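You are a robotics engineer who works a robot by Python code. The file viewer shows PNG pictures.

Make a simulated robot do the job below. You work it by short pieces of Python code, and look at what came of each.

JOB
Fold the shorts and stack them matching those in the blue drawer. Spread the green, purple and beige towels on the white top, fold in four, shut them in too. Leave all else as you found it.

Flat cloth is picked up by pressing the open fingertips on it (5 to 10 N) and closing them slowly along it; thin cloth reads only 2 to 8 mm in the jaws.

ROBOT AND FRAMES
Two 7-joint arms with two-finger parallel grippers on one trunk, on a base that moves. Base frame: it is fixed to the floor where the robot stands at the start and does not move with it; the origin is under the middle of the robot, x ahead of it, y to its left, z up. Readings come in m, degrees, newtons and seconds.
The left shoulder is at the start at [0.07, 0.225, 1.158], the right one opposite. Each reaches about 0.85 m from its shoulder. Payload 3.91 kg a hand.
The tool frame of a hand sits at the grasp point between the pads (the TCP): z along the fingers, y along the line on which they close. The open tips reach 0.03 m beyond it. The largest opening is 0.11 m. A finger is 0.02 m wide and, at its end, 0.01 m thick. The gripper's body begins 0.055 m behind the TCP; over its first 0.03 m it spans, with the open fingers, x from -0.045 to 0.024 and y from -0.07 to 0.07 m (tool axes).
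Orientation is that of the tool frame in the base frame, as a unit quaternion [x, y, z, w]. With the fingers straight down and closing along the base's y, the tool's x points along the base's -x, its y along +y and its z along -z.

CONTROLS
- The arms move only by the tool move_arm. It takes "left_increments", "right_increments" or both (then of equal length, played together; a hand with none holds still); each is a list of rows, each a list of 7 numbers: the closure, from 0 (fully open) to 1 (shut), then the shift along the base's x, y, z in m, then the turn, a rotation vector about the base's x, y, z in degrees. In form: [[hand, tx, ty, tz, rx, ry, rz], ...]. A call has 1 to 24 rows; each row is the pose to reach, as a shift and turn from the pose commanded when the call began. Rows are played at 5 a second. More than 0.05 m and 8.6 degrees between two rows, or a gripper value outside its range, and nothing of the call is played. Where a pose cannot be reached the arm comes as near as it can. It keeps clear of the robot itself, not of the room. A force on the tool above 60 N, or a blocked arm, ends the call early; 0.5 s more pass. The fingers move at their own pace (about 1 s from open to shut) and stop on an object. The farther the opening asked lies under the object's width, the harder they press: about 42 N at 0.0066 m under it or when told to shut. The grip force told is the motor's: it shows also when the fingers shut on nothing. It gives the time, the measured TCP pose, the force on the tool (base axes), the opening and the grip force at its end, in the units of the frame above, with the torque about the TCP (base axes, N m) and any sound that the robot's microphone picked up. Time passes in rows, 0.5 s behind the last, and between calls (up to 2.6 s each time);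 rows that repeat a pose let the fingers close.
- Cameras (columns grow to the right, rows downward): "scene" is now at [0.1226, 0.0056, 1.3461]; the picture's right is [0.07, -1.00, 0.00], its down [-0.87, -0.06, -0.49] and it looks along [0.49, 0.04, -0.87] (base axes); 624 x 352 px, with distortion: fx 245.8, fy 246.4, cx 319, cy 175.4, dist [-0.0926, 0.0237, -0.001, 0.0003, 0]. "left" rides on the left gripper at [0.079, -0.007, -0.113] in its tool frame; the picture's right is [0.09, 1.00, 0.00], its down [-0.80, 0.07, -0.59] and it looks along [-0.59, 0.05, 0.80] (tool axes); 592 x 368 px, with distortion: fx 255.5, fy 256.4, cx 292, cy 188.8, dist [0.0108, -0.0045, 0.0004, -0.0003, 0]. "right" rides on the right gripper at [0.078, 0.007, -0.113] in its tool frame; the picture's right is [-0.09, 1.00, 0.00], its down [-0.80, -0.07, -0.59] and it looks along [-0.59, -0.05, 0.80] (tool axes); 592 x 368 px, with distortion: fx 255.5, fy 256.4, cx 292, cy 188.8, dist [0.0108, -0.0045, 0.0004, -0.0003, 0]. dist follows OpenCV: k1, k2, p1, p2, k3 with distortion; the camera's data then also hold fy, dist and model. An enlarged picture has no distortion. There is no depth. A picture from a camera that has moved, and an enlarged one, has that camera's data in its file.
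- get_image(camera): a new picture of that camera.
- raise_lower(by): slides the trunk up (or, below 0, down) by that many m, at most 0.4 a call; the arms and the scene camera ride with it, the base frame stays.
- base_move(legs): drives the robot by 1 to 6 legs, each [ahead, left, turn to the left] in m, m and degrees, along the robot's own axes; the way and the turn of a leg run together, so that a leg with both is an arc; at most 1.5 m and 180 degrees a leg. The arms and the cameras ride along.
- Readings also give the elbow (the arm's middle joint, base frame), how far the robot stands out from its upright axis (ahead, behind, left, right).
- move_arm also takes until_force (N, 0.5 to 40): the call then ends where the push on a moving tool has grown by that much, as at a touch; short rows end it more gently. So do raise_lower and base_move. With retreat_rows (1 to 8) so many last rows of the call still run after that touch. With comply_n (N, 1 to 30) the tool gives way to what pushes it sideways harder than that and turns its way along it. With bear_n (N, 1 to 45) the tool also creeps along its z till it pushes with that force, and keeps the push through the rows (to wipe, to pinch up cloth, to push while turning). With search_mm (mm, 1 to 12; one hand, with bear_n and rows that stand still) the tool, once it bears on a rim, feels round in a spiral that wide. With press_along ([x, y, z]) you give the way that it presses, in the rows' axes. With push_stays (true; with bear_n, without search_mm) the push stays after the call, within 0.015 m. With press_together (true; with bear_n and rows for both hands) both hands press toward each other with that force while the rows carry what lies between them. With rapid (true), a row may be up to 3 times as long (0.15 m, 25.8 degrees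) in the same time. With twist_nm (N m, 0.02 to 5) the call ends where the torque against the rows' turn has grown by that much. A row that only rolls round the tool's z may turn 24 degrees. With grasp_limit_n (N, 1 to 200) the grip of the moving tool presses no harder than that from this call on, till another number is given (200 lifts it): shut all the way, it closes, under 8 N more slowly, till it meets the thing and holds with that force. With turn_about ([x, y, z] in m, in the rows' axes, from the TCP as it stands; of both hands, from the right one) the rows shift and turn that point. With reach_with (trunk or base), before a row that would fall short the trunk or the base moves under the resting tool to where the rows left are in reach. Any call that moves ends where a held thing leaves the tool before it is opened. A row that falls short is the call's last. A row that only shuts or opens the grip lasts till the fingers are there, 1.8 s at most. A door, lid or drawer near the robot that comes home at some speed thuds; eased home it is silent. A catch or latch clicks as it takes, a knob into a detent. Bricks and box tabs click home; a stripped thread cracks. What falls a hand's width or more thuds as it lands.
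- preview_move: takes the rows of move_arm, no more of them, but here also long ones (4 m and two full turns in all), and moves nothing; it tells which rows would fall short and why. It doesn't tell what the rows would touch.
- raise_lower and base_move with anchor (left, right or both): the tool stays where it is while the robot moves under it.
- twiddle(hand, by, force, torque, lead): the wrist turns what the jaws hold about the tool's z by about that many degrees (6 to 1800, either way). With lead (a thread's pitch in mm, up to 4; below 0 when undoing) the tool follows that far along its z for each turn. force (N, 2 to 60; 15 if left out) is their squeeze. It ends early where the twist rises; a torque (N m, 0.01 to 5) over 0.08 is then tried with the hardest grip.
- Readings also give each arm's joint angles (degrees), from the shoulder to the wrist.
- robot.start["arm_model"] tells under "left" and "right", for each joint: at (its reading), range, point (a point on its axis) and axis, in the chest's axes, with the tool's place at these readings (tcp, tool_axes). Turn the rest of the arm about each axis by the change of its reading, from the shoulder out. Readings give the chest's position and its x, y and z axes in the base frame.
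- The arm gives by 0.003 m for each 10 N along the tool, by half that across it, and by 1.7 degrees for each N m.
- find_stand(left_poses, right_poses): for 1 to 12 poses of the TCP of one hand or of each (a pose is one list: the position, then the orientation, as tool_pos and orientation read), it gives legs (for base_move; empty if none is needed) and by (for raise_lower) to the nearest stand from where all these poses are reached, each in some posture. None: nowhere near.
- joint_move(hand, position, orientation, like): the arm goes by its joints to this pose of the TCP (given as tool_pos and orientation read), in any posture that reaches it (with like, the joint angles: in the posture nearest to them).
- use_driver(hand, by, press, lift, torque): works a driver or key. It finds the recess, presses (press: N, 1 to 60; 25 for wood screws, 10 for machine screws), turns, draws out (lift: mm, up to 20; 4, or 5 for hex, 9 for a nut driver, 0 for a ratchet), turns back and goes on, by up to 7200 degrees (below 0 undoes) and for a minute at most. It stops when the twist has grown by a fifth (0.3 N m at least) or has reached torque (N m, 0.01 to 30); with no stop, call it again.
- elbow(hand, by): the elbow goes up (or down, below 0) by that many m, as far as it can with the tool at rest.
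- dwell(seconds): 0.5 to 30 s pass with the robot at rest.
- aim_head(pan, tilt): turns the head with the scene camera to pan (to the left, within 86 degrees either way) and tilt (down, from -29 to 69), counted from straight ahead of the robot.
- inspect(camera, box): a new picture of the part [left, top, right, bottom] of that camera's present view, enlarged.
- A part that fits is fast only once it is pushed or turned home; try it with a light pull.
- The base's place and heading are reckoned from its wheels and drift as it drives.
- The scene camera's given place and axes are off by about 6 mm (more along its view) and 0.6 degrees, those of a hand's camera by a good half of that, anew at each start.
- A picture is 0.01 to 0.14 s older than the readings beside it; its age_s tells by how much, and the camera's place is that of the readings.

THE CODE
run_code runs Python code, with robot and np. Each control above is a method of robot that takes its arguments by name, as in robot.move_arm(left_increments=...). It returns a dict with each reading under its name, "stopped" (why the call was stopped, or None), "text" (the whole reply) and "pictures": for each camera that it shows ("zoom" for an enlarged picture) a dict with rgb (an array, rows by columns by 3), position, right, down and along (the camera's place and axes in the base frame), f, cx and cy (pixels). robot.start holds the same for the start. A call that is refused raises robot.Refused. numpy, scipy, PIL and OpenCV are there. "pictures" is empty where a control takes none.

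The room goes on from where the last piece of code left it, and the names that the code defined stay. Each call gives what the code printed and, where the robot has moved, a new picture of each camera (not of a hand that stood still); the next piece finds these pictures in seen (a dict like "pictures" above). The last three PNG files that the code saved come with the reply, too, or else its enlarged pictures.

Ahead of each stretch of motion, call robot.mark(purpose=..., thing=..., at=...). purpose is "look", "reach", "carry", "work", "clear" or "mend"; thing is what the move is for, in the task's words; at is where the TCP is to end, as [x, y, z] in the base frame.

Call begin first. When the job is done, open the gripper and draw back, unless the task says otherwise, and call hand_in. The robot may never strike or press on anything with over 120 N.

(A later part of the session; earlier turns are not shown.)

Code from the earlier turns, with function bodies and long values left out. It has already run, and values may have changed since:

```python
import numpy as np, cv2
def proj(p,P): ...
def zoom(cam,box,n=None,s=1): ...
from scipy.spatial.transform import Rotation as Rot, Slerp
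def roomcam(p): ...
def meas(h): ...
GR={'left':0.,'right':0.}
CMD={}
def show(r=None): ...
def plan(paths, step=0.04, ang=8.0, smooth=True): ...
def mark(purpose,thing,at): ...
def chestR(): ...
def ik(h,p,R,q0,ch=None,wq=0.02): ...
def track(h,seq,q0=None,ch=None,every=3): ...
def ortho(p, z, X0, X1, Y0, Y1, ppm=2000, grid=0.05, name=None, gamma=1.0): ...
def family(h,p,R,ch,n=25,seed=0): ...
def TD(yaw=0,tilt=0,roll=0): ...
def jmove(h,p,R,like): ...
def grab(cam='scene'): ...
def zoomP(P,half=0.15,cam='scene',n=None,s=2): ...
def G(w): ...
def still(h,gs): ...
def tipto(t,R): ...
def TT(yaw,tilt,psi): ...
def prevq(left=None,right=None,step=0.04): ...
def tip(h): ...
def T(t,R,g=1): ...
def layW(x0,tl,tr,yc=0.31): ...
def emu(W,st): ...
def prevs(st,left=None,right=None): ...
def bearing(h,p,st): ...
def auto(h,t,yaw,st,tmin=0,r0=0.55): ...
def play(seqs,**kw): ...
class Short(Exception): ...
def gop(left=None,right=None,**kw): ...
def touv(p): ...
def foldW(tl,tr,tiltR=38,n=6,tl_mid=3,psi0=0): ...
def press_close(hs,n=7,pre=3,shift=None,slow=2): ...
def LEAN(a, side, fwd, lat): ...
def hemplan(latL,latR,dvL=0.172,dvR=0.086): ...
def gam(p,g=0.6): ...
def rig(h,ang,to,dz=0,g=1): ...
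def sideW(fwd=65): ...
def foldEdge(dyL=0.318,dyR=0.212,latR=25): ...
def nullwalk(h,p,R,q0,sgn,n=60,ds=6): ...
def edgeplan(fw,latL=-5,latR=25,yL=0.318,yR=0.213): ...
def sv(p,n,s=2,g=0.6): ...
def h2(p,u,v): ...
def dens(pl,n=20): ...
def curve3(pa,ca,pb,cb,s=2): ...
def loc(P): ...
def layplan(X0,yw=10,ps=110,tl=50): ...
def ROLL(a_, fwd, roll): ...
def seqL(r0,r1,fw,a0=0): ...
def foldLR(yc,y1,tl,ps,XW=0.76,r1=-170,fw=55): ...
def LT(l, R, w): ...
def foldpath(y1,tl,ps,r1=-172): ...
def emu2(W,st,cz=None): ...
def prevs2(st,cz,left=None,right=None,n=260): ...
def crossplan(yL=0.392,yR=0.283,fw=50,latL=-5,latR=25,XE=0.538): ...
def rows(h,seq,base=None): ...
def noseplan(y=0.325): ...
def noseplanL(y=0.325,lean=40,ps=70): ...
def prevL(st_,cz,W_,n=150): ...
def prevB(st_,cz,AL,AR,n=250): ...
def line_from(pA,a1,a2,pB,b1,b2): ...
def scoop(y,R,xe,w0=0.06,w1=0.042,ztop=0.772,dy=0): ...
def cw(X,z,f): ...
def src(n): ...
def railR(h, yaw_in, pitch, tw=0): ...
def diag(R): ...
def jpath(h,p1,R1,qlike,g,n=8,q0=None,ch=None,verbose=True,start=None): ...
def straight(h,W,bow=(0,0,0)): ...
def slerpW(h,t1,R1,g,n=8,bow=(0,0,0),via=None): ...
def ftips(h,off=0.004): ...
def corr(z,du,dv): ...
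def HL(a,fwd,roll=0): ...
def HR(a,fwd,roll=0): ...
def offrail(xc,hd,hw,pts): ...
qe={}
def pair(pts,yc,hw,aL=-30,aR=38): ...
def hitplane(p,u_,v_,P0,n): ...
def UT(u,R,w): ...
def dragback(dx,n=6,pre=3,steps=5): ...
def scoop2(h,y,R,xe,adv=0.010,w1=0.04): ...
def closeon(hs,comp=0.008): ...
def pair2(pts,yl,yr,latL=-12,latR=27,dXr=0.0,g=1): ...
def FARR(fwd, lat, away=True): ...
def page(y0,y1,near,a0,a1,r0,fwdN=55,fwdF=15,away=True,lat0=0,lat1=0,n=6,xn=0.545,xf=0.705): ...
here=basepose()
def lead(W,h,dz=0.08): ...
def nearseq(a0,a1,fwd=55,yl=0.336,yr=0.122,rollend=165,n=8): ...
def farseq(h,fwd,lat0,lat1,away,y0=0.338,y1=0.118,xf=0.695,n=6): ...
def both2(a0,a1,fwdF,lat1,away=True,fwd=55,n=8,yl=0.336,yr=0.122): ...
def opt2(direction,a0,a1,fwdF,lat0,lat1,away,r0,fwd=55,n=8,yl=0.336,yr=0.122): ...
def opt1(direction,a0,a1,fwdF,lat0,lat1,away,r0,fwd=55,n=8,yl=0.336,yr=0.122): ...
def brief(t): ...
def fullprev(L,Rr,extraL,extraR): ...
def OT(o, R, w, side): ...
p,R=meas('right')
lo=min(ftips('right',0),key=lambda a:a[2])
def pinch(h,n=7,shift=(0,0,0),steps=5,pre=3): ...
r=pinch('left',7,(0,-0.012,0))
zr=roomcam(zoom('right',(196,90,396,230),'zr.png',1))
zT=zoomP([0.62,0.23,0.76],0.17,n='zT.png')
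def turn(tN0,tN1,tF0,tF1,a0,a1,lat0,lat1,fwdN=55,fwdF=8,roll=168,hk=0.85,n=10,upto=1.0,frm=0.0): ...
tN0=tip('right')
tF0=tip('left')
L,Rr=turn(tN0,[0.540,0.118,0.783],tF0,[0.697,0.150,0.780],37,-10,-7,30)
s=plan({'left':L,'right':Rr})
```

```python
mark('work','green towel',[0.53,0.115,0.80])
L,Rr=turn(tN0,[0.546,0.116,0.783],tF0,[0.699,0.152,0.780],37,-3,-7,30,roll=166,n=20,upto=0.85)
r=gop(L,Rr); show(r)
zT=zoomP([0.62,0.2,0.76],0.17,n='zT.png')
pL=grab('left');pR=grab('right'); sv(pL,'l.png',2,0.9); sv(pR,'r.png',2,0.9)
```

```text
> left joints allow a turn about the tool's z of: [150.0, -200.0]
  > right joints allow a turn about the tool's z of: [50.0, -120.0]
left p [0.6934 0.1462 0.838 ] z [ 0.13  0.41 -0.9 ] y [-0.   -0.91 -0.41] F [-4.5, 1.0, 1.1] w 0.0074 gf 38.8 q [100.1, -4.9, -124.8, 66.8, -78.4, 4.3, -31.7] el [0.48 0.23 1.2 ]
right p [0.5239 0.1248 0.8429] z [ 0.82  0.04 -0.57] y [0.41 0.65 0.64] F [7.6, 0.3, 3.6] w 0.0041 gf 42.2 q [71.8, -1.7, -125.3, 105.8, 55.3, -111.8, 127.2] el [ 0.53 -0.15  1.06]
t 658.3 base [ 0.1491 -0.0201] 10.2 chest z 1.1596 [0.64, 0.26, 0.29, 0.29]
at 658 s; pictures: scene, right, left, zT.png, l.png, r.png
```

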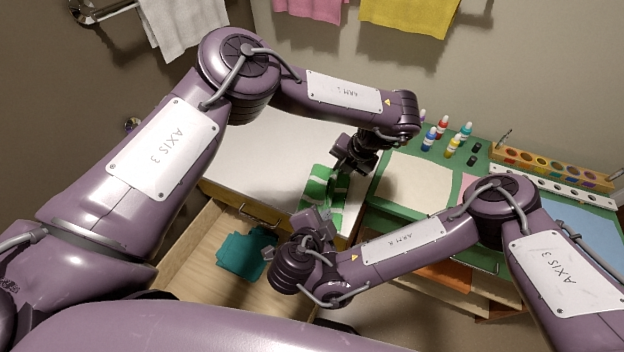

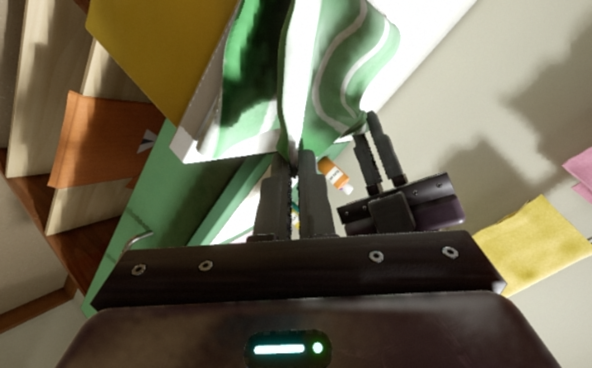

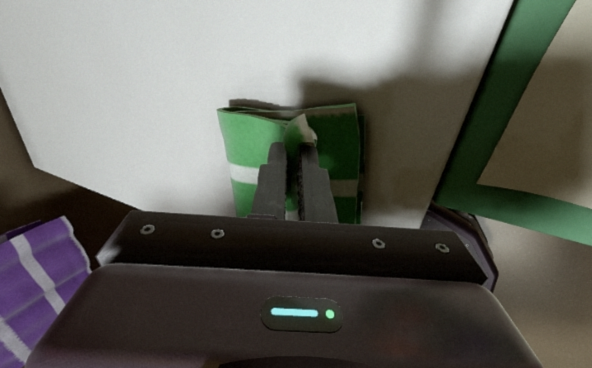

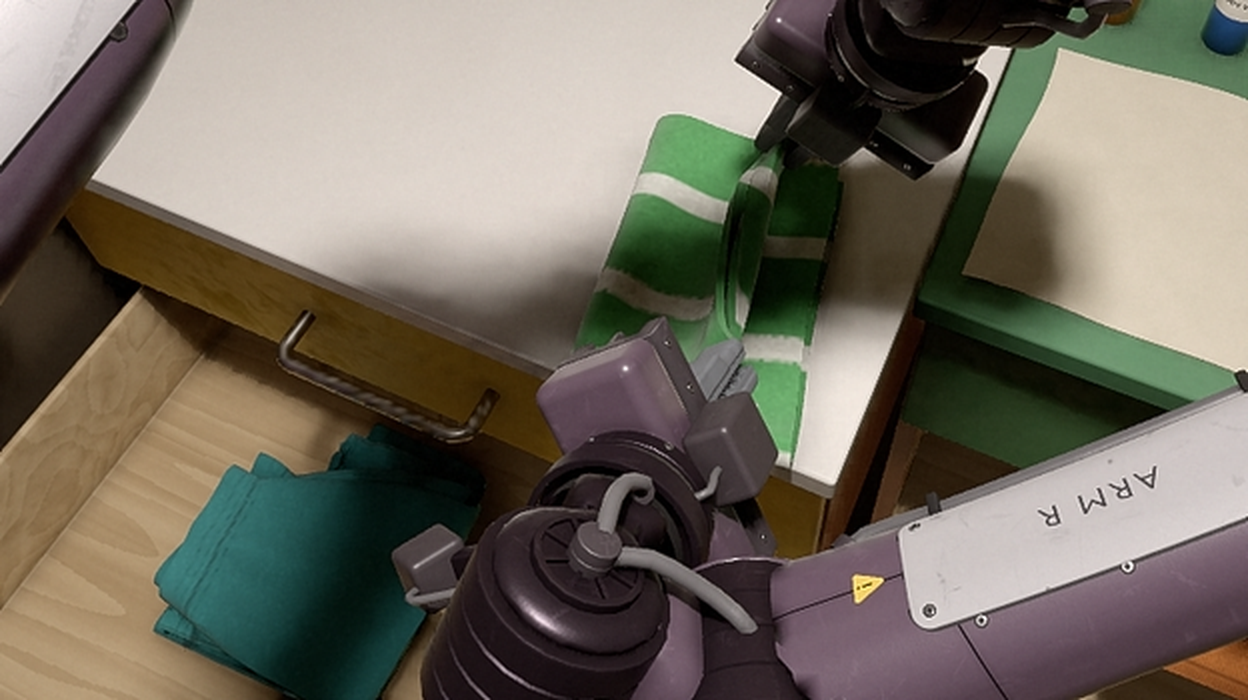

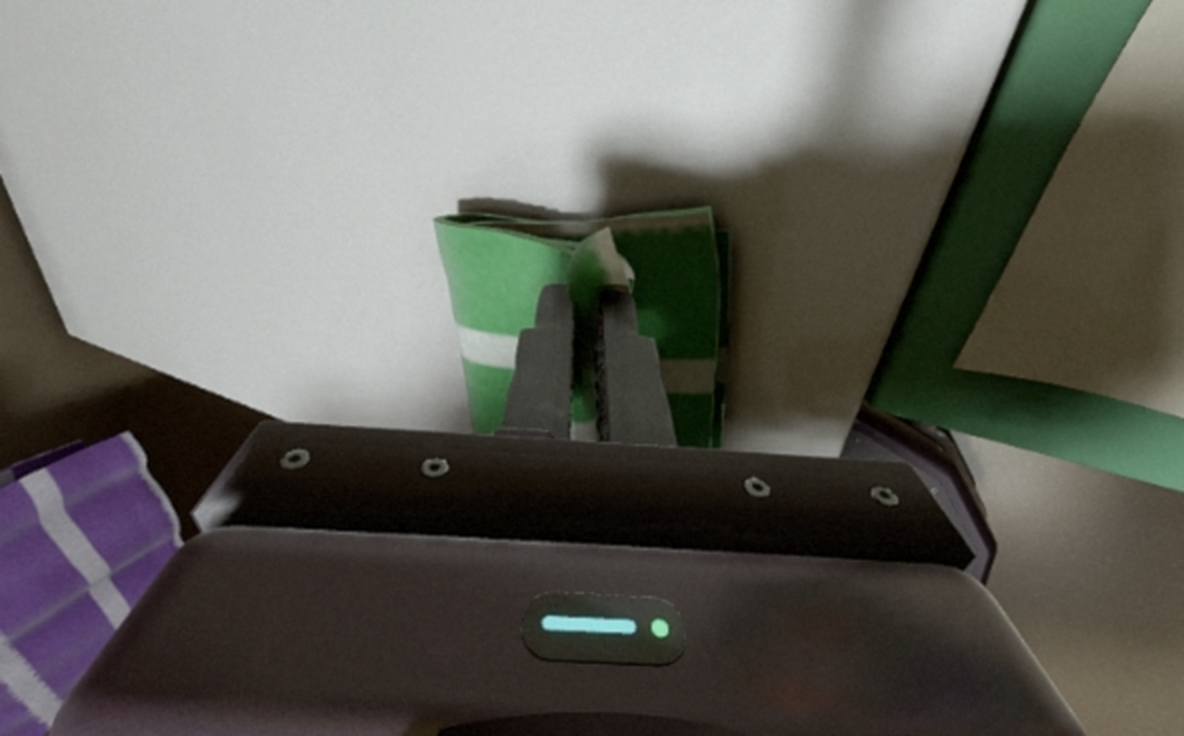

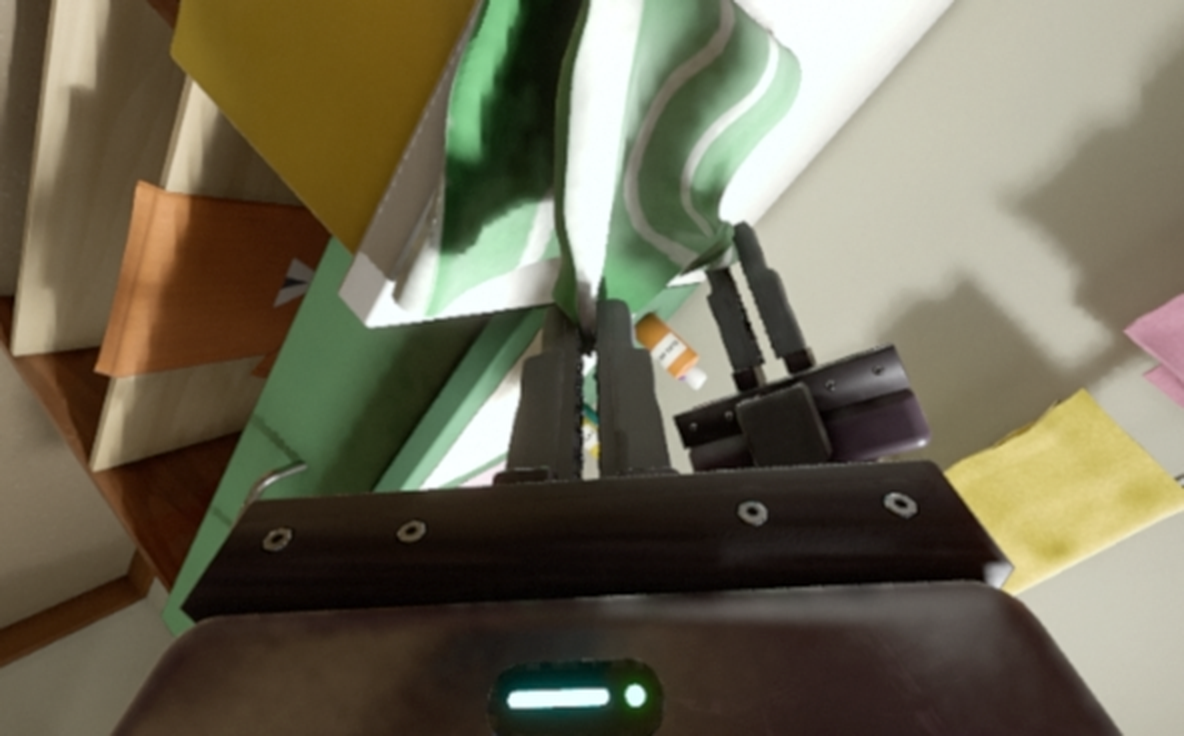

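```python
L=[T([0.693,0.152,0.795],FARR(8,28,True),1),T([0.693,0.150,0.783],FARR(8,32,True),1)]
Rr=[T([0.548,0.119,0.800],ROLL(0,55,180+155),1),T([0.548,0.116,0.785],ROLL(-3,55,180+166),1)]
r=gop(L,Rr,step=0.015); show(r)
mark('clear','green towel',[0.69,0.11,0.85])
r=play({'left':still('left',[G(0.028)])})
zl=roomcam(zoom('left',(196,60,396,200),'zl0.png',1))
L=[T([0.693,0.132,0.787],FARR(8,30,True),G(0.03)),T([0.693,0.118,0.80],FARR(8,24,True),G(0.03)),T([0.685,0.125,0.84],FARR(10,12,True),G(0.035))]
r=gop(L,None,step=0.015); show(r)
zT=zoomP([0.62,0.2,0.76],0.17,n='zT.png')
pL=grab('left'); sv(pL,'l.png',2,0.9)
```

```text
> left joints allow a turn about the tool's z of: [80.0, -200.0]
  > right joints allow a turn about the tool's z of: [20.0, -160.0]
left p [0.6885 0.131  0.8059] z [ 0.13  0.53 -0.84] y [-0.   -0.85 -0.53] F [-0.6, 0.0, 2.5] w 0.0073 gf 39.0 q [94.0, -15.0, -130.2, 56.7, -81.5, 3.1, -31.0] el [0.48 0.18 1.17]
right p [0.5236 0.1166 0.8018] z [ 0.82 -0.04 -0.57] y [0.57 0.21 0.8 ] F [3.4, 0.0, 4.0] w 0.004 gf 42.3 q [66.6, -3.3, -127.3, 98.9, 55.1, -112.2, 156.8] el [ 0.52 -0.15  1.03]
t 659.8 base [ 0.1491 -0.0201] 10.2 chest z 1.1592 [0.63, 0.26, 0.29, 0.29]
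  > left joints allow a turn about the tool's z of: [160.0, -200.0]
left p [0.6795 0.1174 0.8657] z [ 0.17  0.21 -0.96] y [ 0.   -0.98 -0.21] F [0.8, -0.3, -0.2] w 0.0352 gf 0.0 q [106.0, 3.6, -120.2, 80.6, -71.0, 6.1, -25.5] el [0.47 0.27 1.23]
right p [0.5233 0.1177 0.8019] z [ 0.82 -0.04 -0.57] y [0.57 0.21 0.8 ] F [2.3, 0.5, 4.4] w 0.004 gf 42.5 q [66.6, -3.4, -127.2, 98.8, 55.0, -112.3, 156.7] el [ 0.52 -0.15  1.03]
t 663.0 base [ 0.1491 -0.0201] 10.2 chest z 1.1591 [0.62, 0.26, 0.3, 0.29]
at 663 s; pictures: scene, right, left, zl0.png, zT.png, l.png
```

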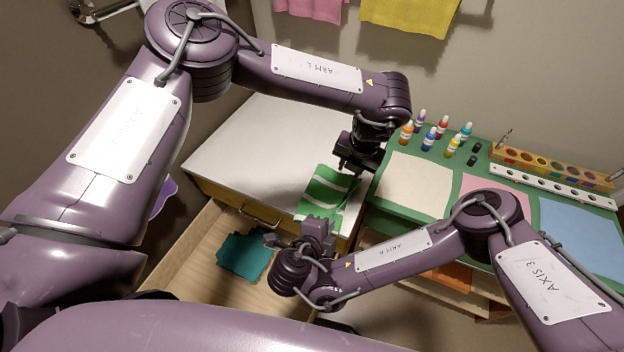

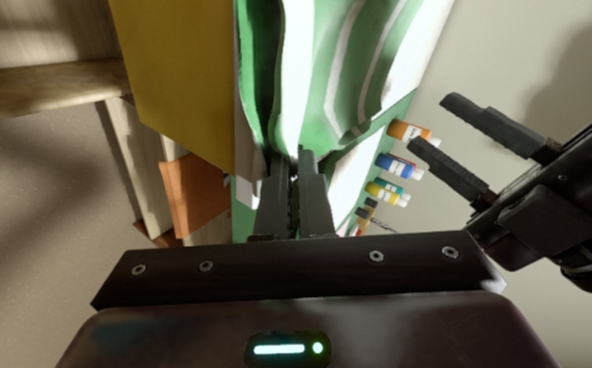

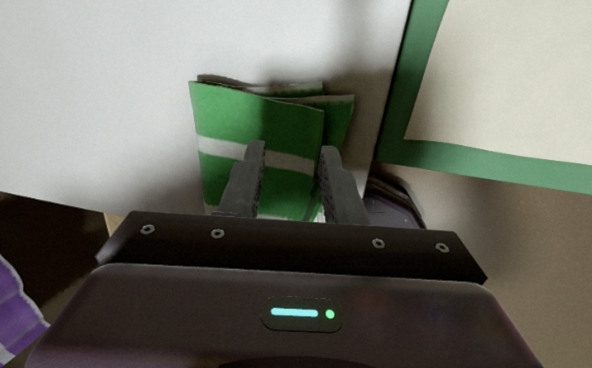

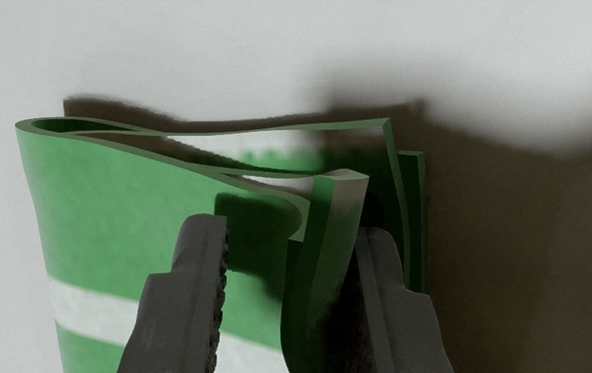

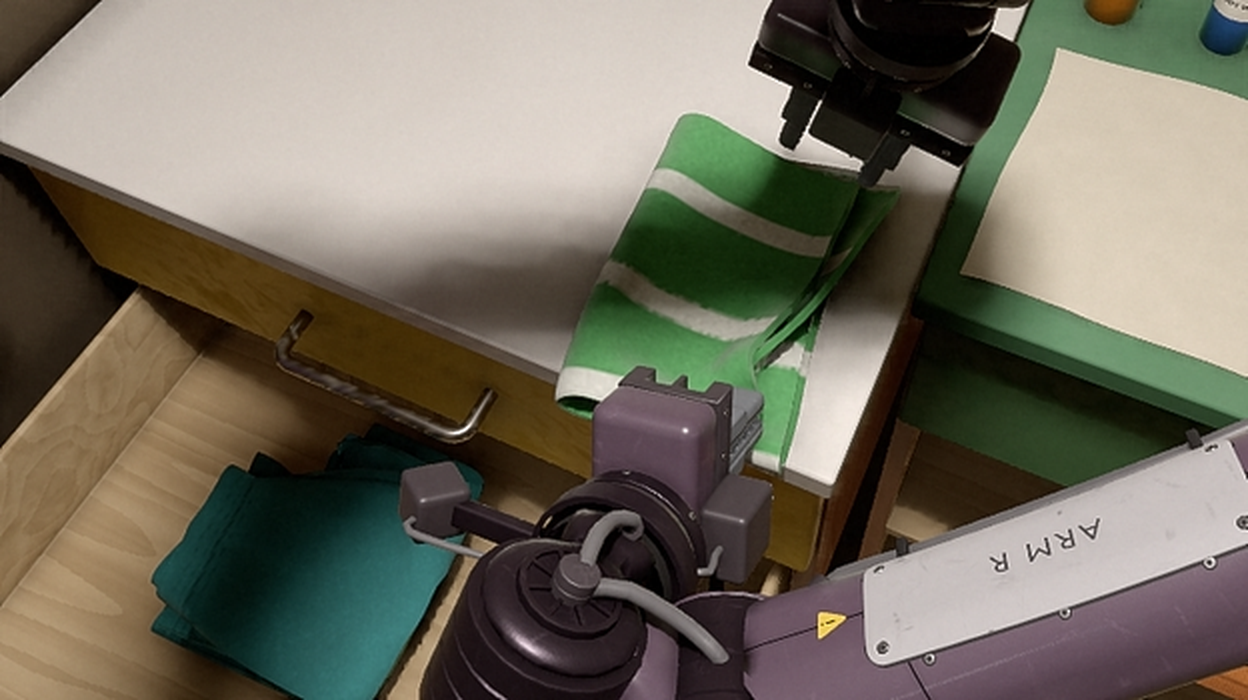

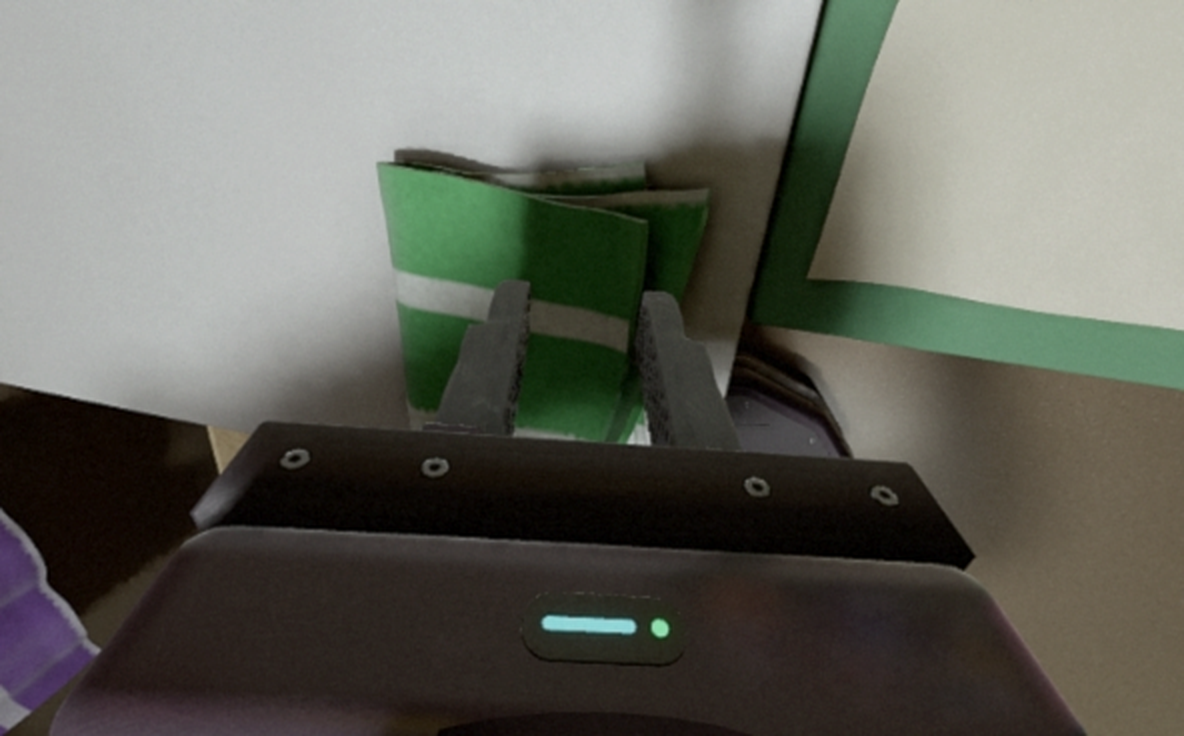

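```python
mark('clear','green towel',[0.47,0.12,0.82])
r=play({'right':still('right',[G(0.02)])})
Rr=[T([0.525,0.114,0.790],ROLL(0,55,346),G(0.03)),T([0.49,0.11,0.80],ROLL(8,55,346),G(0.05))]
r=gop(None,Rr,step=0.015); show(r)
zT=zoomP([0.62,0.18,0.76],0.15,n='zT.png')
im=ortho(zT,0.772,0.48,0.8,0.0,0.32,2500,0.05,'o.png')
pR=grab('right'); sv(pR,'r.png',2,0.9)
```

```text
> right joints allow a turn about the tool's z of: [10.0, -160.0]
left p [0.68   0.1174 0.8656] z [ 0.17  0.21 -0.96] y [ 0.   -0.98 -0.21] F [0.5, -0.6, -0.1] w 0.0352 gf 0.1 q [106.0, 3.5, -120.2, 80.5, -71.0, 6.1, -25.5] el [0.47 0.27 1.23]
right p [0.4656 0.1073 0.8171] z [ 0.81  0.11 -0.57] y [0.52 0.32 0.8 ] F [1.9, 0.8, 2.3] w 0.0503 gf 0.0 q [73.1, -6.2, -134.6, 111.5, 53.3, -113.2, 163.0] el [ 0.53 -0.13  1.06]
t 665.4 base [ 0.1491 -0.0201] 10.2 chest z 1.1591 [0.62, 0.26, 0.3, 0.28]
at 665 s; pictures: scene, right, zT.png, o.png, r.png
```

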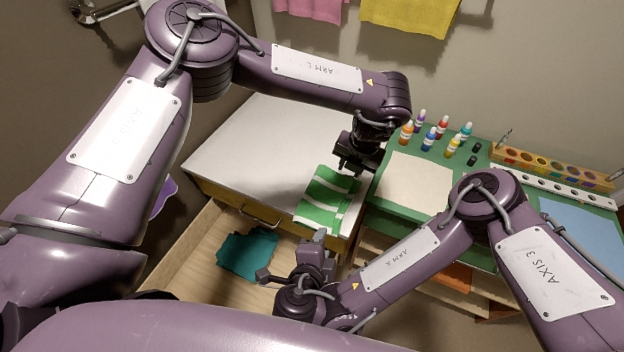

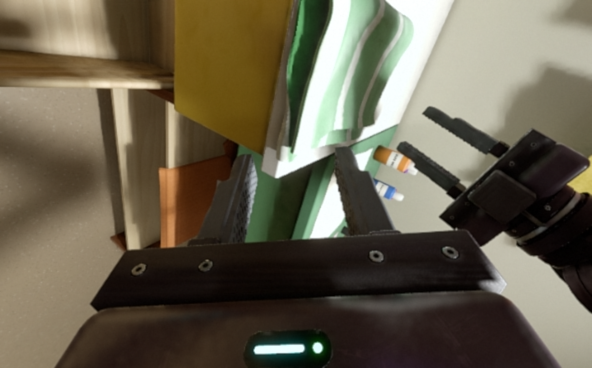

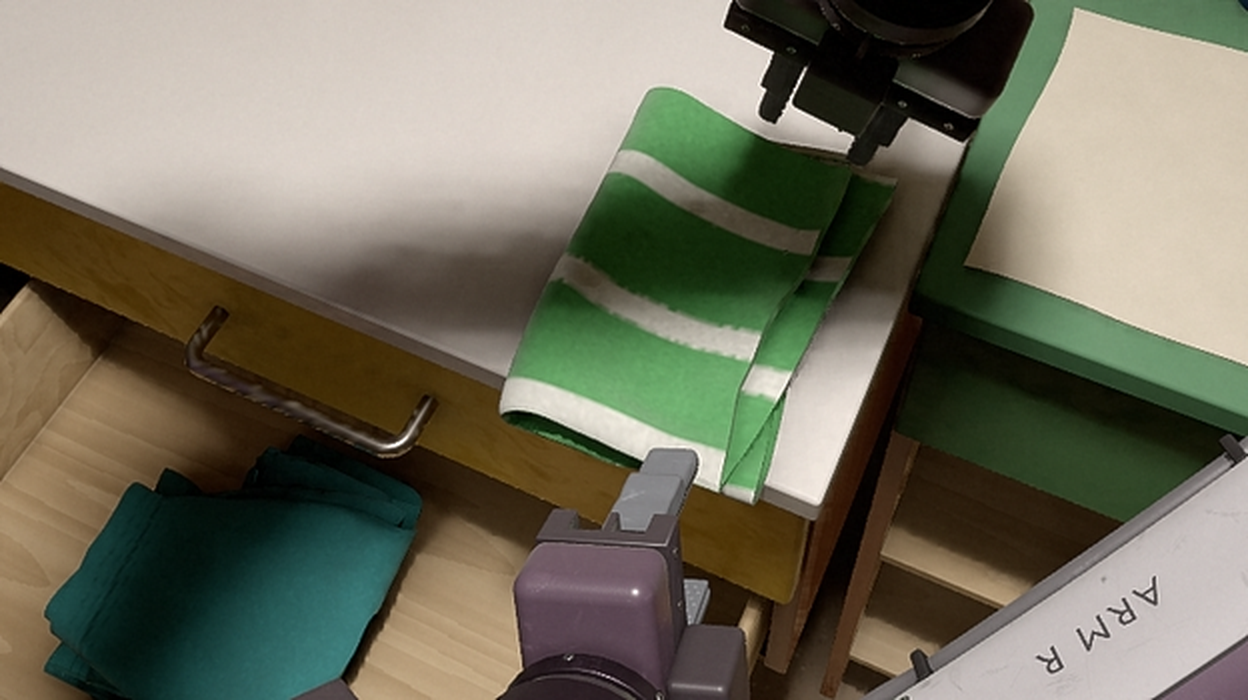

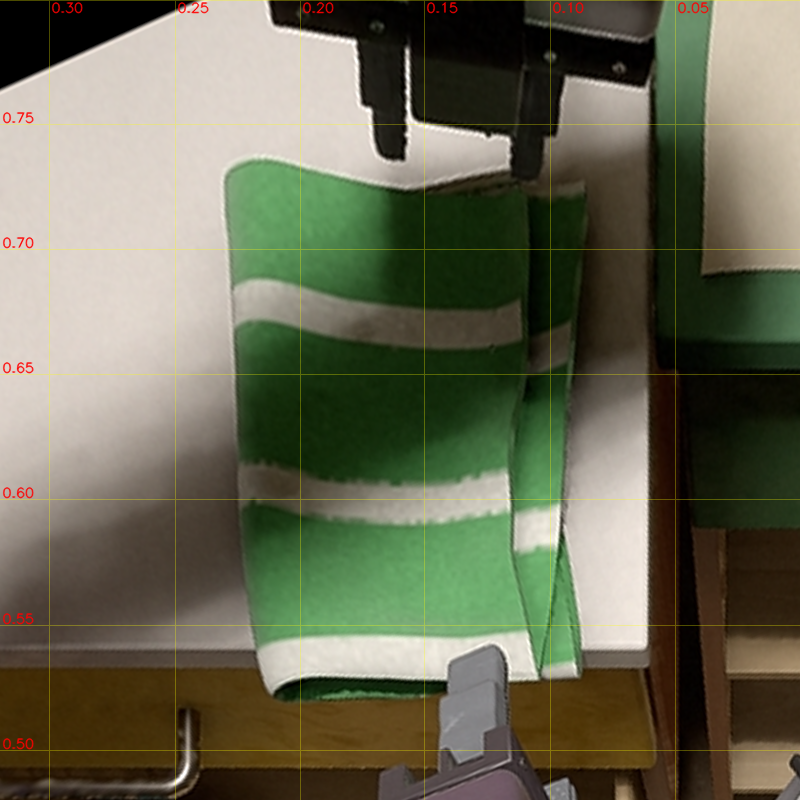

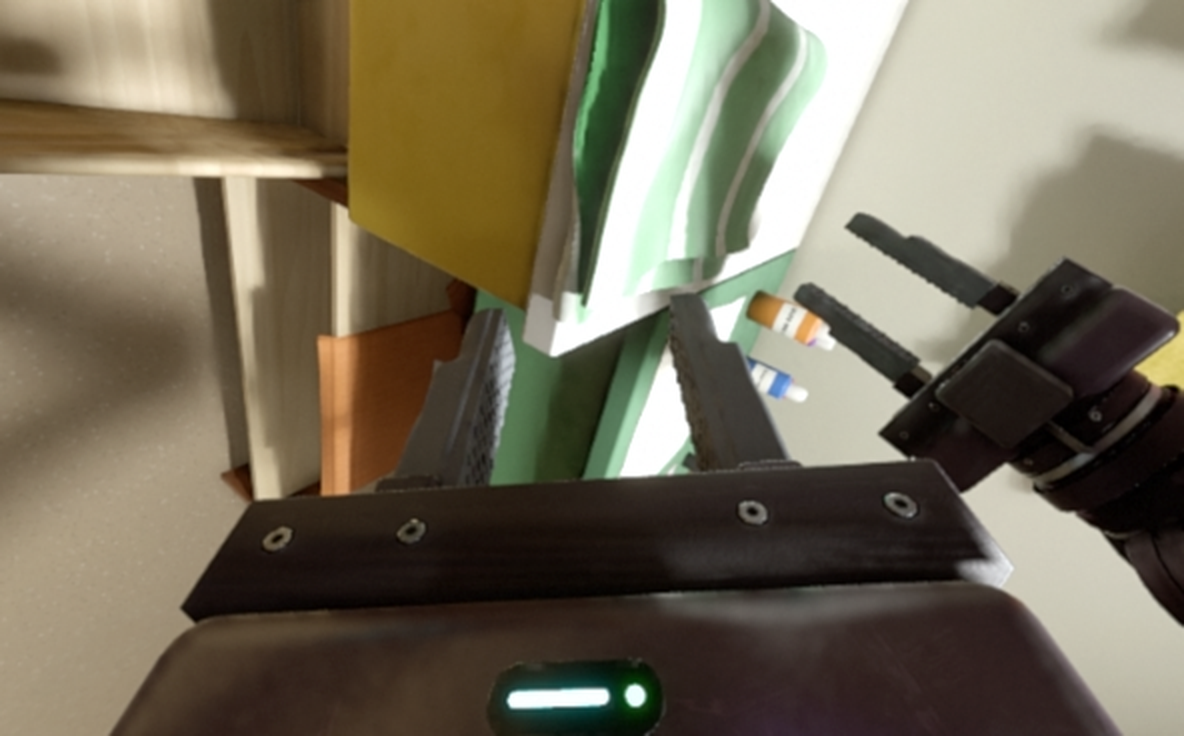

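```python
def carryR(a,roll,y=0.163):
    R0=ROLL(a,55,roll)
    A=[LT([0.505,y-0.005,0.740],R0,0.07),LT([0.529,y,0.738],R0,0.065),LT([0.531,y,0.771],R0,0.055),T([0.51,y,0.85],ROLL(a,45,roll),1),T([0.48,0.175,0.93],ROLL(a,35,roll),1),T([0.48,0.19,0.78],ROLL(a,35,roll),1)]
    B=[T([0.48,0.19,0.66],ROLL(a,35,roll),1),T([0.505,0.19,0.64],ROLL(a,35,roll),1),T([0.46,0.19,0.60],ROLL(a,36,roll),1),T([0.325,0.19,0.46],ROLL(a,42,roll),1),T([0.28,0.18,0.48],ROLL(a,42,roll),G(.04))]
    return A,B
for a in(12,22,32):
    A,B=carryR(a,357)
    print(a,brief(prevs2(here,1.159,None,A,2000)),[brief(prevs2(here,cz,None,[(A[-1][0]-[0,0,1.159-cz],A[-1][1],1)]+B,2000)) for cz in(1.10,1.04,0.98)])
```

```text
12 r5:t its end ["r5,6:ot's body", "r5,6:ot's body", "r5,6:ot's body"]
22 OK ["r5,6:ot's body", "r5,6:ot's body", "r5,6:ot's body"]
32 OK ["r5,6:ot's body", "r6:ot's body", "r6:ot's body"]
at 665 s; pictures: scene
```

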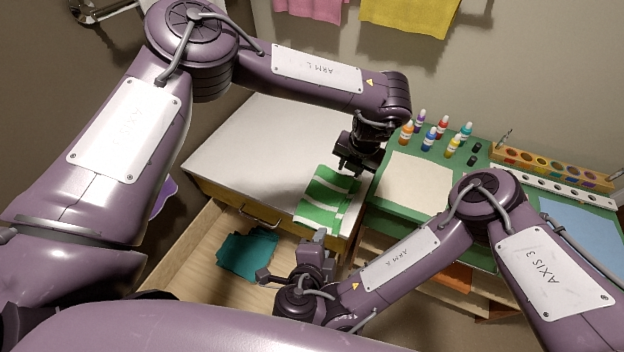

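```python
def carryL(a,y=0.163,lift=(0.48,0.93,30)):
    R0=ROLL(a,55,0)
    A=[T([0.62,0.17,0.86],ROLL(a-20,25,40),G(.06)),T([0.52,0.17,0.82],ROLL(a,45,5),G(.07)),LT([0.505,y,0.740],R0,0.07),LT([0.531,y,0.738],R0,0.065),LT([0.532,y,0.771],R0,0.055),T([0.51,y,0.85],ROLL(a,42,0),1),T([lift[0],0.175,lift[1]],ROLL(a,lift[2],0),1),T([0.48,0.19,0.78],ROLL(a,32,0),1)]
    B=[T([0.48,0.19,0.66],ROLL(a,35,0),1),T([0.505,0.19,0.64],ROLL(a,35,0),1),T([0.46,0.19,0.60],ROLL(a,36,0),1),T([0.325,0.19,0.46],ROLL(a,42,0),1),T([0.29,0.19,0.48],ROLL(a,42,0),G(.04))]
    return A+B
for a in(0,-15,-30):
  for lift in((0.48,0.93,30),(0.48,0.92,15),(0.45,0.90,15)):
    W=carryL(a,lift=lift); Rw=[T([0.45,-0.05,0.85],ROLL(30,55,290),G(.06))]+[T([0.50,-0.15,0.88],ROLL(40,65,220),G(.06))]*(len(W)-1)
    print(a,lift,brief(prevs2(here,1.159,W,Rw,2000)))
```

```text
0 (0.48, 0.93, 30) l6,7,8:t its end r1,2,3,4,5,6,7,8,9,10,11,12,13:ot's body
0 (0.48, 0.92, 15) l6,7:t its end r1,2,3,4,5,6,7,8,9,10,11,12,13:ot's body
0 (0.45, 0.9, 15) l6,7,8:t its end r1,2,3,4,5,6,7,8,9,10,11,12,13:ot's body
-15 (0.48, 0.93, 30) l7,8:t its end r1,2,3,4,5,6,7,8,9,10,11,12,13:ot's body
-15 (0.48, 0.92, 15) l6,7:t its end r1,2,3,4,5,6,7,8,9,10,11,12,13:ot's body
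-15 (0.45, 0.9, 15) l7,8:t its end r1,2,3,4,5,6,7,8,9,10,11,12,13:ot's body
-30 (0.48, 0.93, 30) l7,8:t its end r1,2,3,4,5,6,7,8,9,10,11,12,13:ot's body
-30 (0.48, 0.92, 15) r1,2,3,4,5,6,7,8,9,10,11,12,13:ot's body
-30 (0.45, 0.9, 15) l7:t its end r1,2,3,4,5,6,7,8,9,10,11,12,13:ot's body
at 665 s; pictures: scene
```

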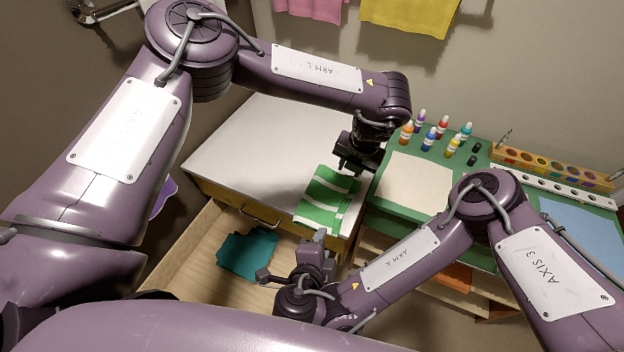

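```python
def handpts(p,R,w=0.03):
    P=[]
    for x in(-0.045,0.024):
        for y in(-0.07,0.07):
            for z in(-0.055,-0.085): P.append([x,y,z])
    for x in(-0.045,0.03):
        for y in(-0.06,0.06): P.append([x,y,-0.12])
    for x in(0.065,0.11):
        for y in(-0.025,0.025):
            for z in(-0.10,-0.135): P.append([x,y,z])
    for a_ in range(0,360,45): P.append([0.045*np.cos(np.radians(a_)),0.045*np.sin(np.radians(a_)),-0.17])
    for x in(-0.01,0.01):
        for y in(-w/2-0.01,w/2+0.01): P.append([x,y,0.03])
    return np.array(P)@R.T+p
for a in(28,34,40):
  for y in(0.2,0.215):
    p_,R_,g_=T([0.325,y,0.46],ROLL(a,40,357),1); P=handpts(p_,R_); lowP=P[P[:,2]<0.59]
    A,B=carryR(a,357)
    B=[T([0.48,y,0.66],ROLL(a,35,357),1),T([0.505,y,0.64],ROLL(a,35,357),1),T([0.46,y,0.60],ROLL(a,36,357),1),T([0.325,y,0.46],ROLL(a,40,357),1),T([0.305,y-0.01,0.49],ROLL(a,40,357),G(.04))]
    print(a,y,'minY',lowP[:,1].min().round(3),'minX',lowP[:,0].min().round(3),'minz',P[:,2].min().round(3),[brief(prevs2(here,cz,None,[(A[-1][0]-[0,0,1.159-cz],A[-1][1],1)]+B,2000)) for cz in(1.10,1.04,0.98)])
zD=roomcam(zoom('scene',(150,195,360,335),'zD.png',2))
```

```text
28 0.2 minY 0.092 minX 0.16 minz 0.444 ["r5,6:ot's body", "r5,6:ot's body", "r5,6:ot's body"]
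28 0.215 minY 0.107 minX 0.16 minz 0.444 ["r5,6:ot's body", "r5,6:ot's body", "r5,6:ot's body"]
34 0.2 minY 0.082 minX 0.157 minz 0.444 ["r5:ot's body", 'OK', 'OK']
34 0.215 minY 0.097 minX 0.157 minz 0.444 ["r5,6:ot's body", "r5:ot's body", "r5:ot's body"]
40 0.2 minY 0.073 minX 0.156 minz 0.444 ['OK', 'OK', 'OK']
40 0.215 minY 0.088 minX 0.156 minz 0.444 ["r5:ot's body", 'OK', 'OK']
at 665 s; pictures: scene, zD.png
```

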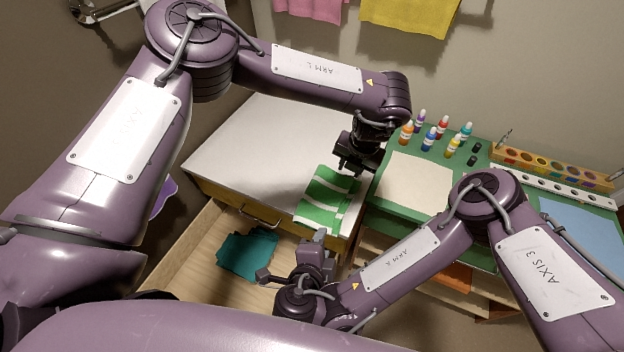

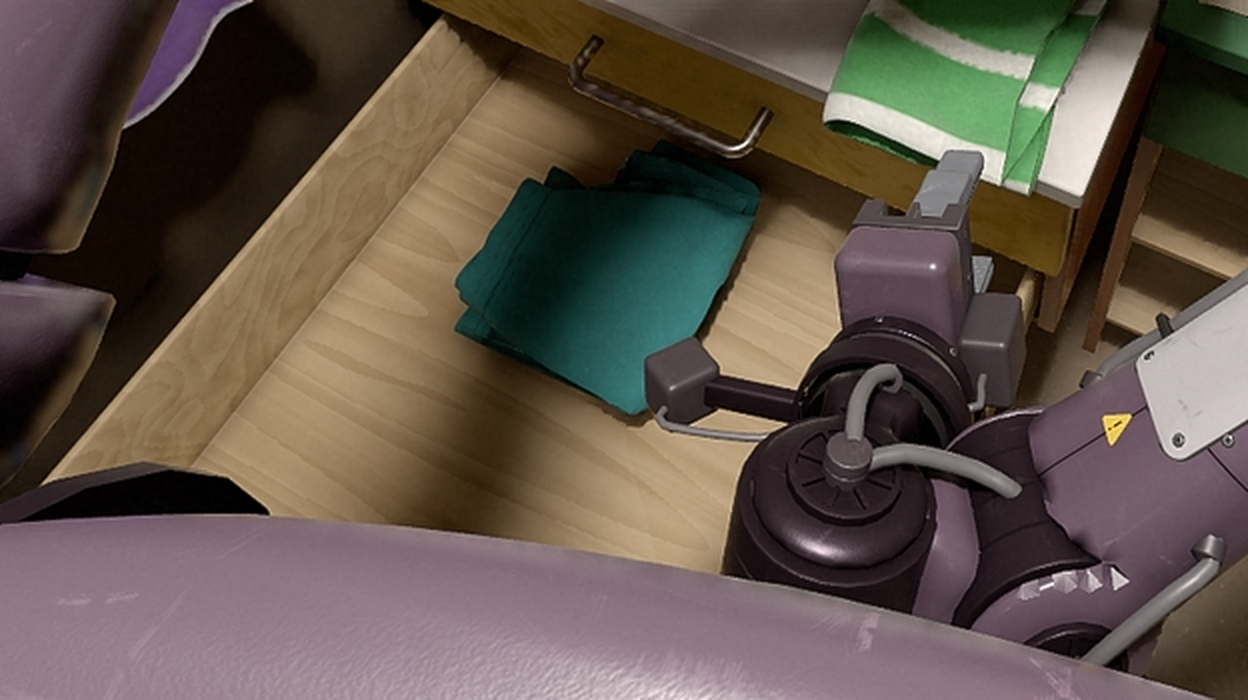

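```python
a=-15; yN=0.160
R0=ROLL(a,55,0)
Rm=Slerp([0,1],Rot.from_matrix([CMD['left'][1],R0]))
LA=[T([0.63,0.16,0.86],Rm(0.35).as_matrix(),G(.05)),T([0.55,0.18,0.85],Rm(0.7).as_matrix(),G(.06)),LT([0.503,yN+0.008,0.775],R0,0.07),LT([0.508,yN+0.005,0.742],R0,0.07)]
RA=[T([0.50,0.02,0.84],ROLL(25,58,305),G(.06)),T([0.53,-0.05,0.88],ROLL(35,62,255),G(.06)),T([0.56,-0.09,0.91],ROLL(40,66,210),G(.06)),T([0.57,-0.10,0.92],ROLL(42,68,190),G(.06))]
print(prevq(LA,RA))
LB=[LT([0.531,yN,0.738],R0,0.065),LT([0.532,yN,0.771],R0,0.055),T([0.53,0.19,0.82],ROLL(a,46,0),1),T([0.51,0.26,0.88],ROLL(a-3,32,0),1),T([0.478,0.335,0.925],ROLL(a-6,24,0),1),T([0.455,0.30,0.80],ROLL(a-3,28,0),1),T([0.475,0.22,0.70],ROLL(a,34,0),1),T([0.505,0.19,0.645],ROLL(a,35,0),1),T([0.46,0.19,0.60],ROLL(a,36,0),1),T([0.325,0.19,0.46],ROLL(a,42,0),1),T([0.29,0.19,0.48],ROLL(a,42,0),G(.04))]
print(brief(prevs2(here,1.159,LA+LB,RA+[RA[-1]]*len(LB),2000)))
s=plan({'left':LA,'right':RA}); print(len(s['left']))
for h in s: print(h); qe[h]=track(h,s[h],every=4)
for p_,R_,g_ in LB:
    qe['left'],e,ea,P=ik('left',p_,R_,qe['left'],None,0.2); print(p_.round(2),qe['left'].round(0),round(e,1),'el',P[3].round(2))
```

```text
right hand would fall short: row 6, 7, 8, 9, 10, 11, 12, 13, 14, 15, 16, 17, 18, 19, 20, 21, 22, 23 (row 6: the arm would meet the robot's body; short by 0.013 m and 6.0 degrees; the last pose is in reach with the trunk moved by 0.05 m; with reach_with the robot looks for a place from which the rows are in reach)
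r1,2,3,4,5,6,7,8,9,10,11,12,13,14,15:ot's body
23
left
0 [0.67 0.13 0.87] [ 107.    9. -119.   86.  -69.    4.  -22.] err 0.1 0.1 el [0.46 0.29 1.23]
4 [0.64 0.15 0.88] [ 107.   27. -115.  105.  -63.   -5.   -7.] err 0.1 0.0 el [0.42 0.38 1.23]
8 [0.59 0.17 0.88] [ 106.   44. -115.  121.  -54.  -17.    4.] err 0.1 0.0 el [0.36 0.45 1.21]
12 [0.55 0.18 0.88] [ 101.   62. -119.  135.  -40.  -31.    5.] err 0.1 0.1 el [0.29 0.49 1.18]
16 [0.52 0.18 0.85] [  88.   71. -128.  139.   -5.  -43.  -14.] err 0.4 0.3 el [0.24 0.51 1.14]
20 [0.5  0.17 0.81] [  69.   63. -136.  134.   41.  -42.  -35.] err 0.2 0.1 el [0.26 0.5  1.09]
22 [0.5  0.17 0.79] [  66.   59. -136.  130.   44.  -41.  -35.] err 0.0 0.0 el [0.28 0.49 1.08]
right
0 [0.47 0.09 0.82] [  76.   -4. -137.  116.   52. -111.  160.] err 0.1 0.0 el [ 0.54 -0.14  1.07]
4 [0.47 0.04 0.85] [  90.    3. -147.  132.   42. -101.  150.] err 0.2 0.1 el [ 0.56 -0.18  1.14]
8 [ 0.49 -0.01  0.87] [ 102.   15. -147.  143.   -2.  -91.  160.] err 0.4 0.2 el [ 0.56 -0.24  1.2 ]
12 [ 0.5  -0.05  0.89] [  97.   23. -137.  144.  -57.  -94.  172.] err 13.2 4.5 el [ 0.56 -0.28  1.18]
16 [ 0.52 -0.09  0.91] [  98.   23. -143.  144.  -84. -104.  172.] err 14.3 5.8 el [ 0.56 -0.28  1.18]
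20 [ 0.54 -0.11  0.92] [ 102.   25. -147.  144.  -84. -107.  146.] err 22.1 10.0 el [ 0.55 -0.29  1.2 ]
22 [ 0.55 -0.12  0.93] [ 103.   27. -147.  144.  -84. -108.  131.] err 24.8 12.3 el [ 0.55 -0.3   1.2 ]
[0.53 0.16 0.78] [  67.   57. -133.  126.   39.  -42.  -29.] 0.1 el [0.29 0.48 1.08]
[0.52 0.16 0.81] [  71.   61. -132.  132.   36.  -44.  -29.] 0.1 el [0.28 0.49 1.09]
[0.51 0.2  0.84] [  82.   75. -127.  140.    1.  -44.  -10.] 1.1 el [0.22 0.51 1.13]
[0.49 0.26 0.91] [ 101.   87. -110.  142.  -53.  -19.   19.] 1.1 el [0.16 0.51 1.16]
[0.47 0.34 0.95] [109.  96. -99. 138. -74.   1.  12.] 0.4 el [0.12 0.51 1.15]
[0.44 0.3  0.83] [  93.   98. -120.  139.  -42.  -22.   -2.] 0.8 el [0.1  0.5  1.15]
[0.46 0.22 0.72] [  70.   70. -128.  128.    1.  -39.  -10.] 0.9 el [0.23 0.51 1.11]
[0.49 0.19 0.67] [  63.   55. -127.  115.    8.  -41.   -7.] 0.3 el [0.29 0.48 1.06]
[0.44 0.19 0.62] [  55.   52. -133.  110.   25.  -39.  -16.] 0.3 el [0.29 0.47 1.03]
[0.31 0.2  0.48] [  22.   34. -138.   72.   57.  -29.  -17.] 0.7 el [0.24 0.38 0.92]
[0.27 0.2  0.5 ] [  20.   35. -140.   76.   64.  -29.  -23.] 0.1 el [0.22 0.39 0.92]
at 665 s; pictures: scene
```

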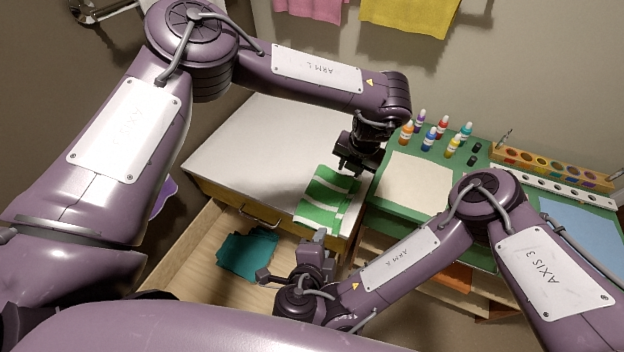

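```python
for k,RA in {'a':[T([0.52,0.05,0.83],ROLL(25,55,315),G(.06)),T([0.56,0.0,0.85],ROLL(40,56,270),G(.06)),T([0.60,-0.02,0.86],ROLL(48,58,225),G(.06)),T([0.62,-0.02,0.87],ROLL(52,60,185),G(.06))],
 'b':[T([0.51,0.06,0.82],ROLL(30,55,330),G(.06)),T([0.55,0.02,0.84],ROLL(48,56,290),G(.06)),T([0.59,0.0,0.85],ROLL(55,60,235),G(.06)),T([0.61,0.0,0.86],ROLL(58,64,180),G(.06))],
 'c':[T([0.52,0.04,0.82],ROLL(20,52,320),G(.06)),T([0.57,-0.03,0.83],ROLL(28,50,275),G(.06)),T([0.61,-0.07,0.84],ROLL(33,52,225),G(.06)),T([0.64,-0.08,0.86],ROLL(36,56,185),G(.06))]}.items():
    print(k,prevq(LA,RA)[:200])
    s=plan({'right':RA}); track('right',s['right'],every=6)
```

```text
a right hand would fall short: row 10, 11, 12, 13, 14, 15, 16, 17, 18, 19, 20, 21, 22, 23, 24 (row 10: joint 3, 7 at its end (1 is at the shoulder); short by 0.005 m and 3.0 degrees; another posture of 
0 [0.47 0.09 0.82] [  76.   -3. -136.  116.   52. -110.  158.] err 0.1 0.1 el [ 0.54 -0.15  1.07]
6 [0.51 0.03 0.85] [  93.   18. -147.  135.   38.  -84.  131.] err 0.3 0.2 el [ 0.56 -0.26  1.16]
12 [ 0.55 -0.02  0.87] [ 120.    4. -147.  140.  -32.  -68.  172.] err 10.3 7.0 el [ 0.53 -0.19  1.29]
18 [ 0.58 -0.04  0.88] [ 106.   -0. -147.  135.  -82.  -87.  172.] err 24.1 15.8 el [ 0.55 -0.16  1.23]
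23 [ 0.6  -0.04  0.88] [ 107.   -0. -147.  134.  -84.  -88.  138.] err 32.1 19.5 el [ 0.55 -0.16  1.23]
b right hand would fall short: row 7, 8, 9, 10, 11, 12, 13, 14, 15, 16, 17, 18, 19, 20, 21, 22, 23, 24 (row 7: joint 3, 7 at its end (1 is at the shoulder); short by 0.016 m and 12.0 degrees; another po
0 [0.47 0.09 0.82] [  76.   -3. -137.  117.   53. -108.  159.] err 0.1 0.1 el [ 0.54 -0.15  1.07]
6 [0.51 0.03 0.84] [ 100.   18. -147.  136.   15.  -75.  160.] err 2.3 1.7 el [ 0.56 -0.26  1.19]
12 [ 0.54 -0.    0.86] [  95.   50. -147.  136.   29.  -42.   79.] err 0.2 0.1 el [ 0.5  -0.41  1.16]
18 [ 0.58 -0.02  0.87] [  99.   59. -147.  133.   21.  -26.   35.] err 0.1 0.1 el [ 0.47 -0.45  1.17]
24 [ 0.59 -0.02  0.87] [ 100.   60. -147.  130.   23.  -19.  -11.] err 0.1 0.1 el [ 0.47 -0.45  1.17]
25 [ 0.6  -0.02  0.87] [ 100.   60. -147.  129.   23.  -18.  -18.] err 0.1 0.0 el [ 0.46 -0.45  1.17]
c every row is in reach
0 [0.47 0.09 0.82] [  76.   -2. -136.  116.   52. -109.  157.] err 0.1 0.1 el [ 0.54 -0.15  1.07]
6 [0.52 0.   0.84] [  86.   29. -142.  135.   41.  -82.  117.] err 0.2 0.2 el [ 0.55 -0.31  1.12]
12 [ 0.56 -0.05  0.85] [ 100.   51. -146.  139.   14.  -60.   86.] err 0.3 0.2 el [ 0.5  -0.42  1.18]
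18 [ 0.6  -0.09  0.86] [ 103.   66. -147.  137.   12.  -44.   31.] err 0.2 0.1 el [ 0.44 -0.47  1.17]
22 [ 0.62 -0.09  0.88] [ 106.   71. -147.  135.   10.  -36.   -2.] err 0.1 0.1 el [ 0.42 -0.48  1.17]
at 665 s; pictures: scene
```

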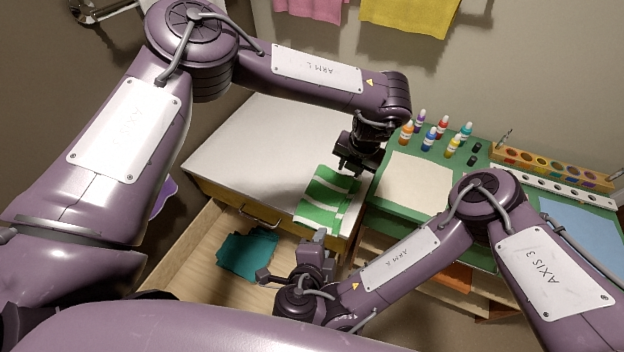

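```python
RA=[T([0.52,0.04,0.82],ROLL(20,52,320),G(.06)),T([0.57,-0.03,0.83],ROLL(28,50,275),G(.06)),T([0.61,-0.07,0.845],ROLL(33,52,225),G(.06)),T([0.64,-0.08,0.865],ROLL(36,56,185),G(.06))]
mark('reach','green towel',[0.52,0.16,0.80])
r=gop(LA,RA); show(r)
zT=zoomP([0.62,0.18,0.76],0.15,n='zT.png')
pL=grab('left'); sv(pL,'l.png',2,0.9)
```

```text
> left joints allow a turn about the tool's z of: [140.0, -220.0]
  > right joints allow a turn about the tool's z of: [180.0, -170.0]
left p [0.5032 0.1645 0.7849] z [ 0.79 -0.21 -0.58] y [ 0.56 -0.15  0.82] F [4.8, -0.1, 0.1] w 0.0704 gf 0.1 q [55.4, 62.5, -123.5, 129.7, 40.8, -39.7, -38.7] el [0.25 0.49 1.06]
right p [ 0.6202 -0.0951  0.8819] z [ 0.67  0.49 -0.56] y [-0.5  -0.26 -0.82] F [0.1, 0.0, 4.0] w 0.0593 gf 0.2 q [82.9, 78.0, -120.1, 136.1, 2.5, -35.3, -5.8] el [ 0.39 -0.5   1.14]
t 670.4 base [ 0.1491 -0.0201] 10.2 chest z 1.159 [0.5, 0.26, 0.56, 0.59]
at 670 s; pictures: scene, right, left, zT.png, l.png
```

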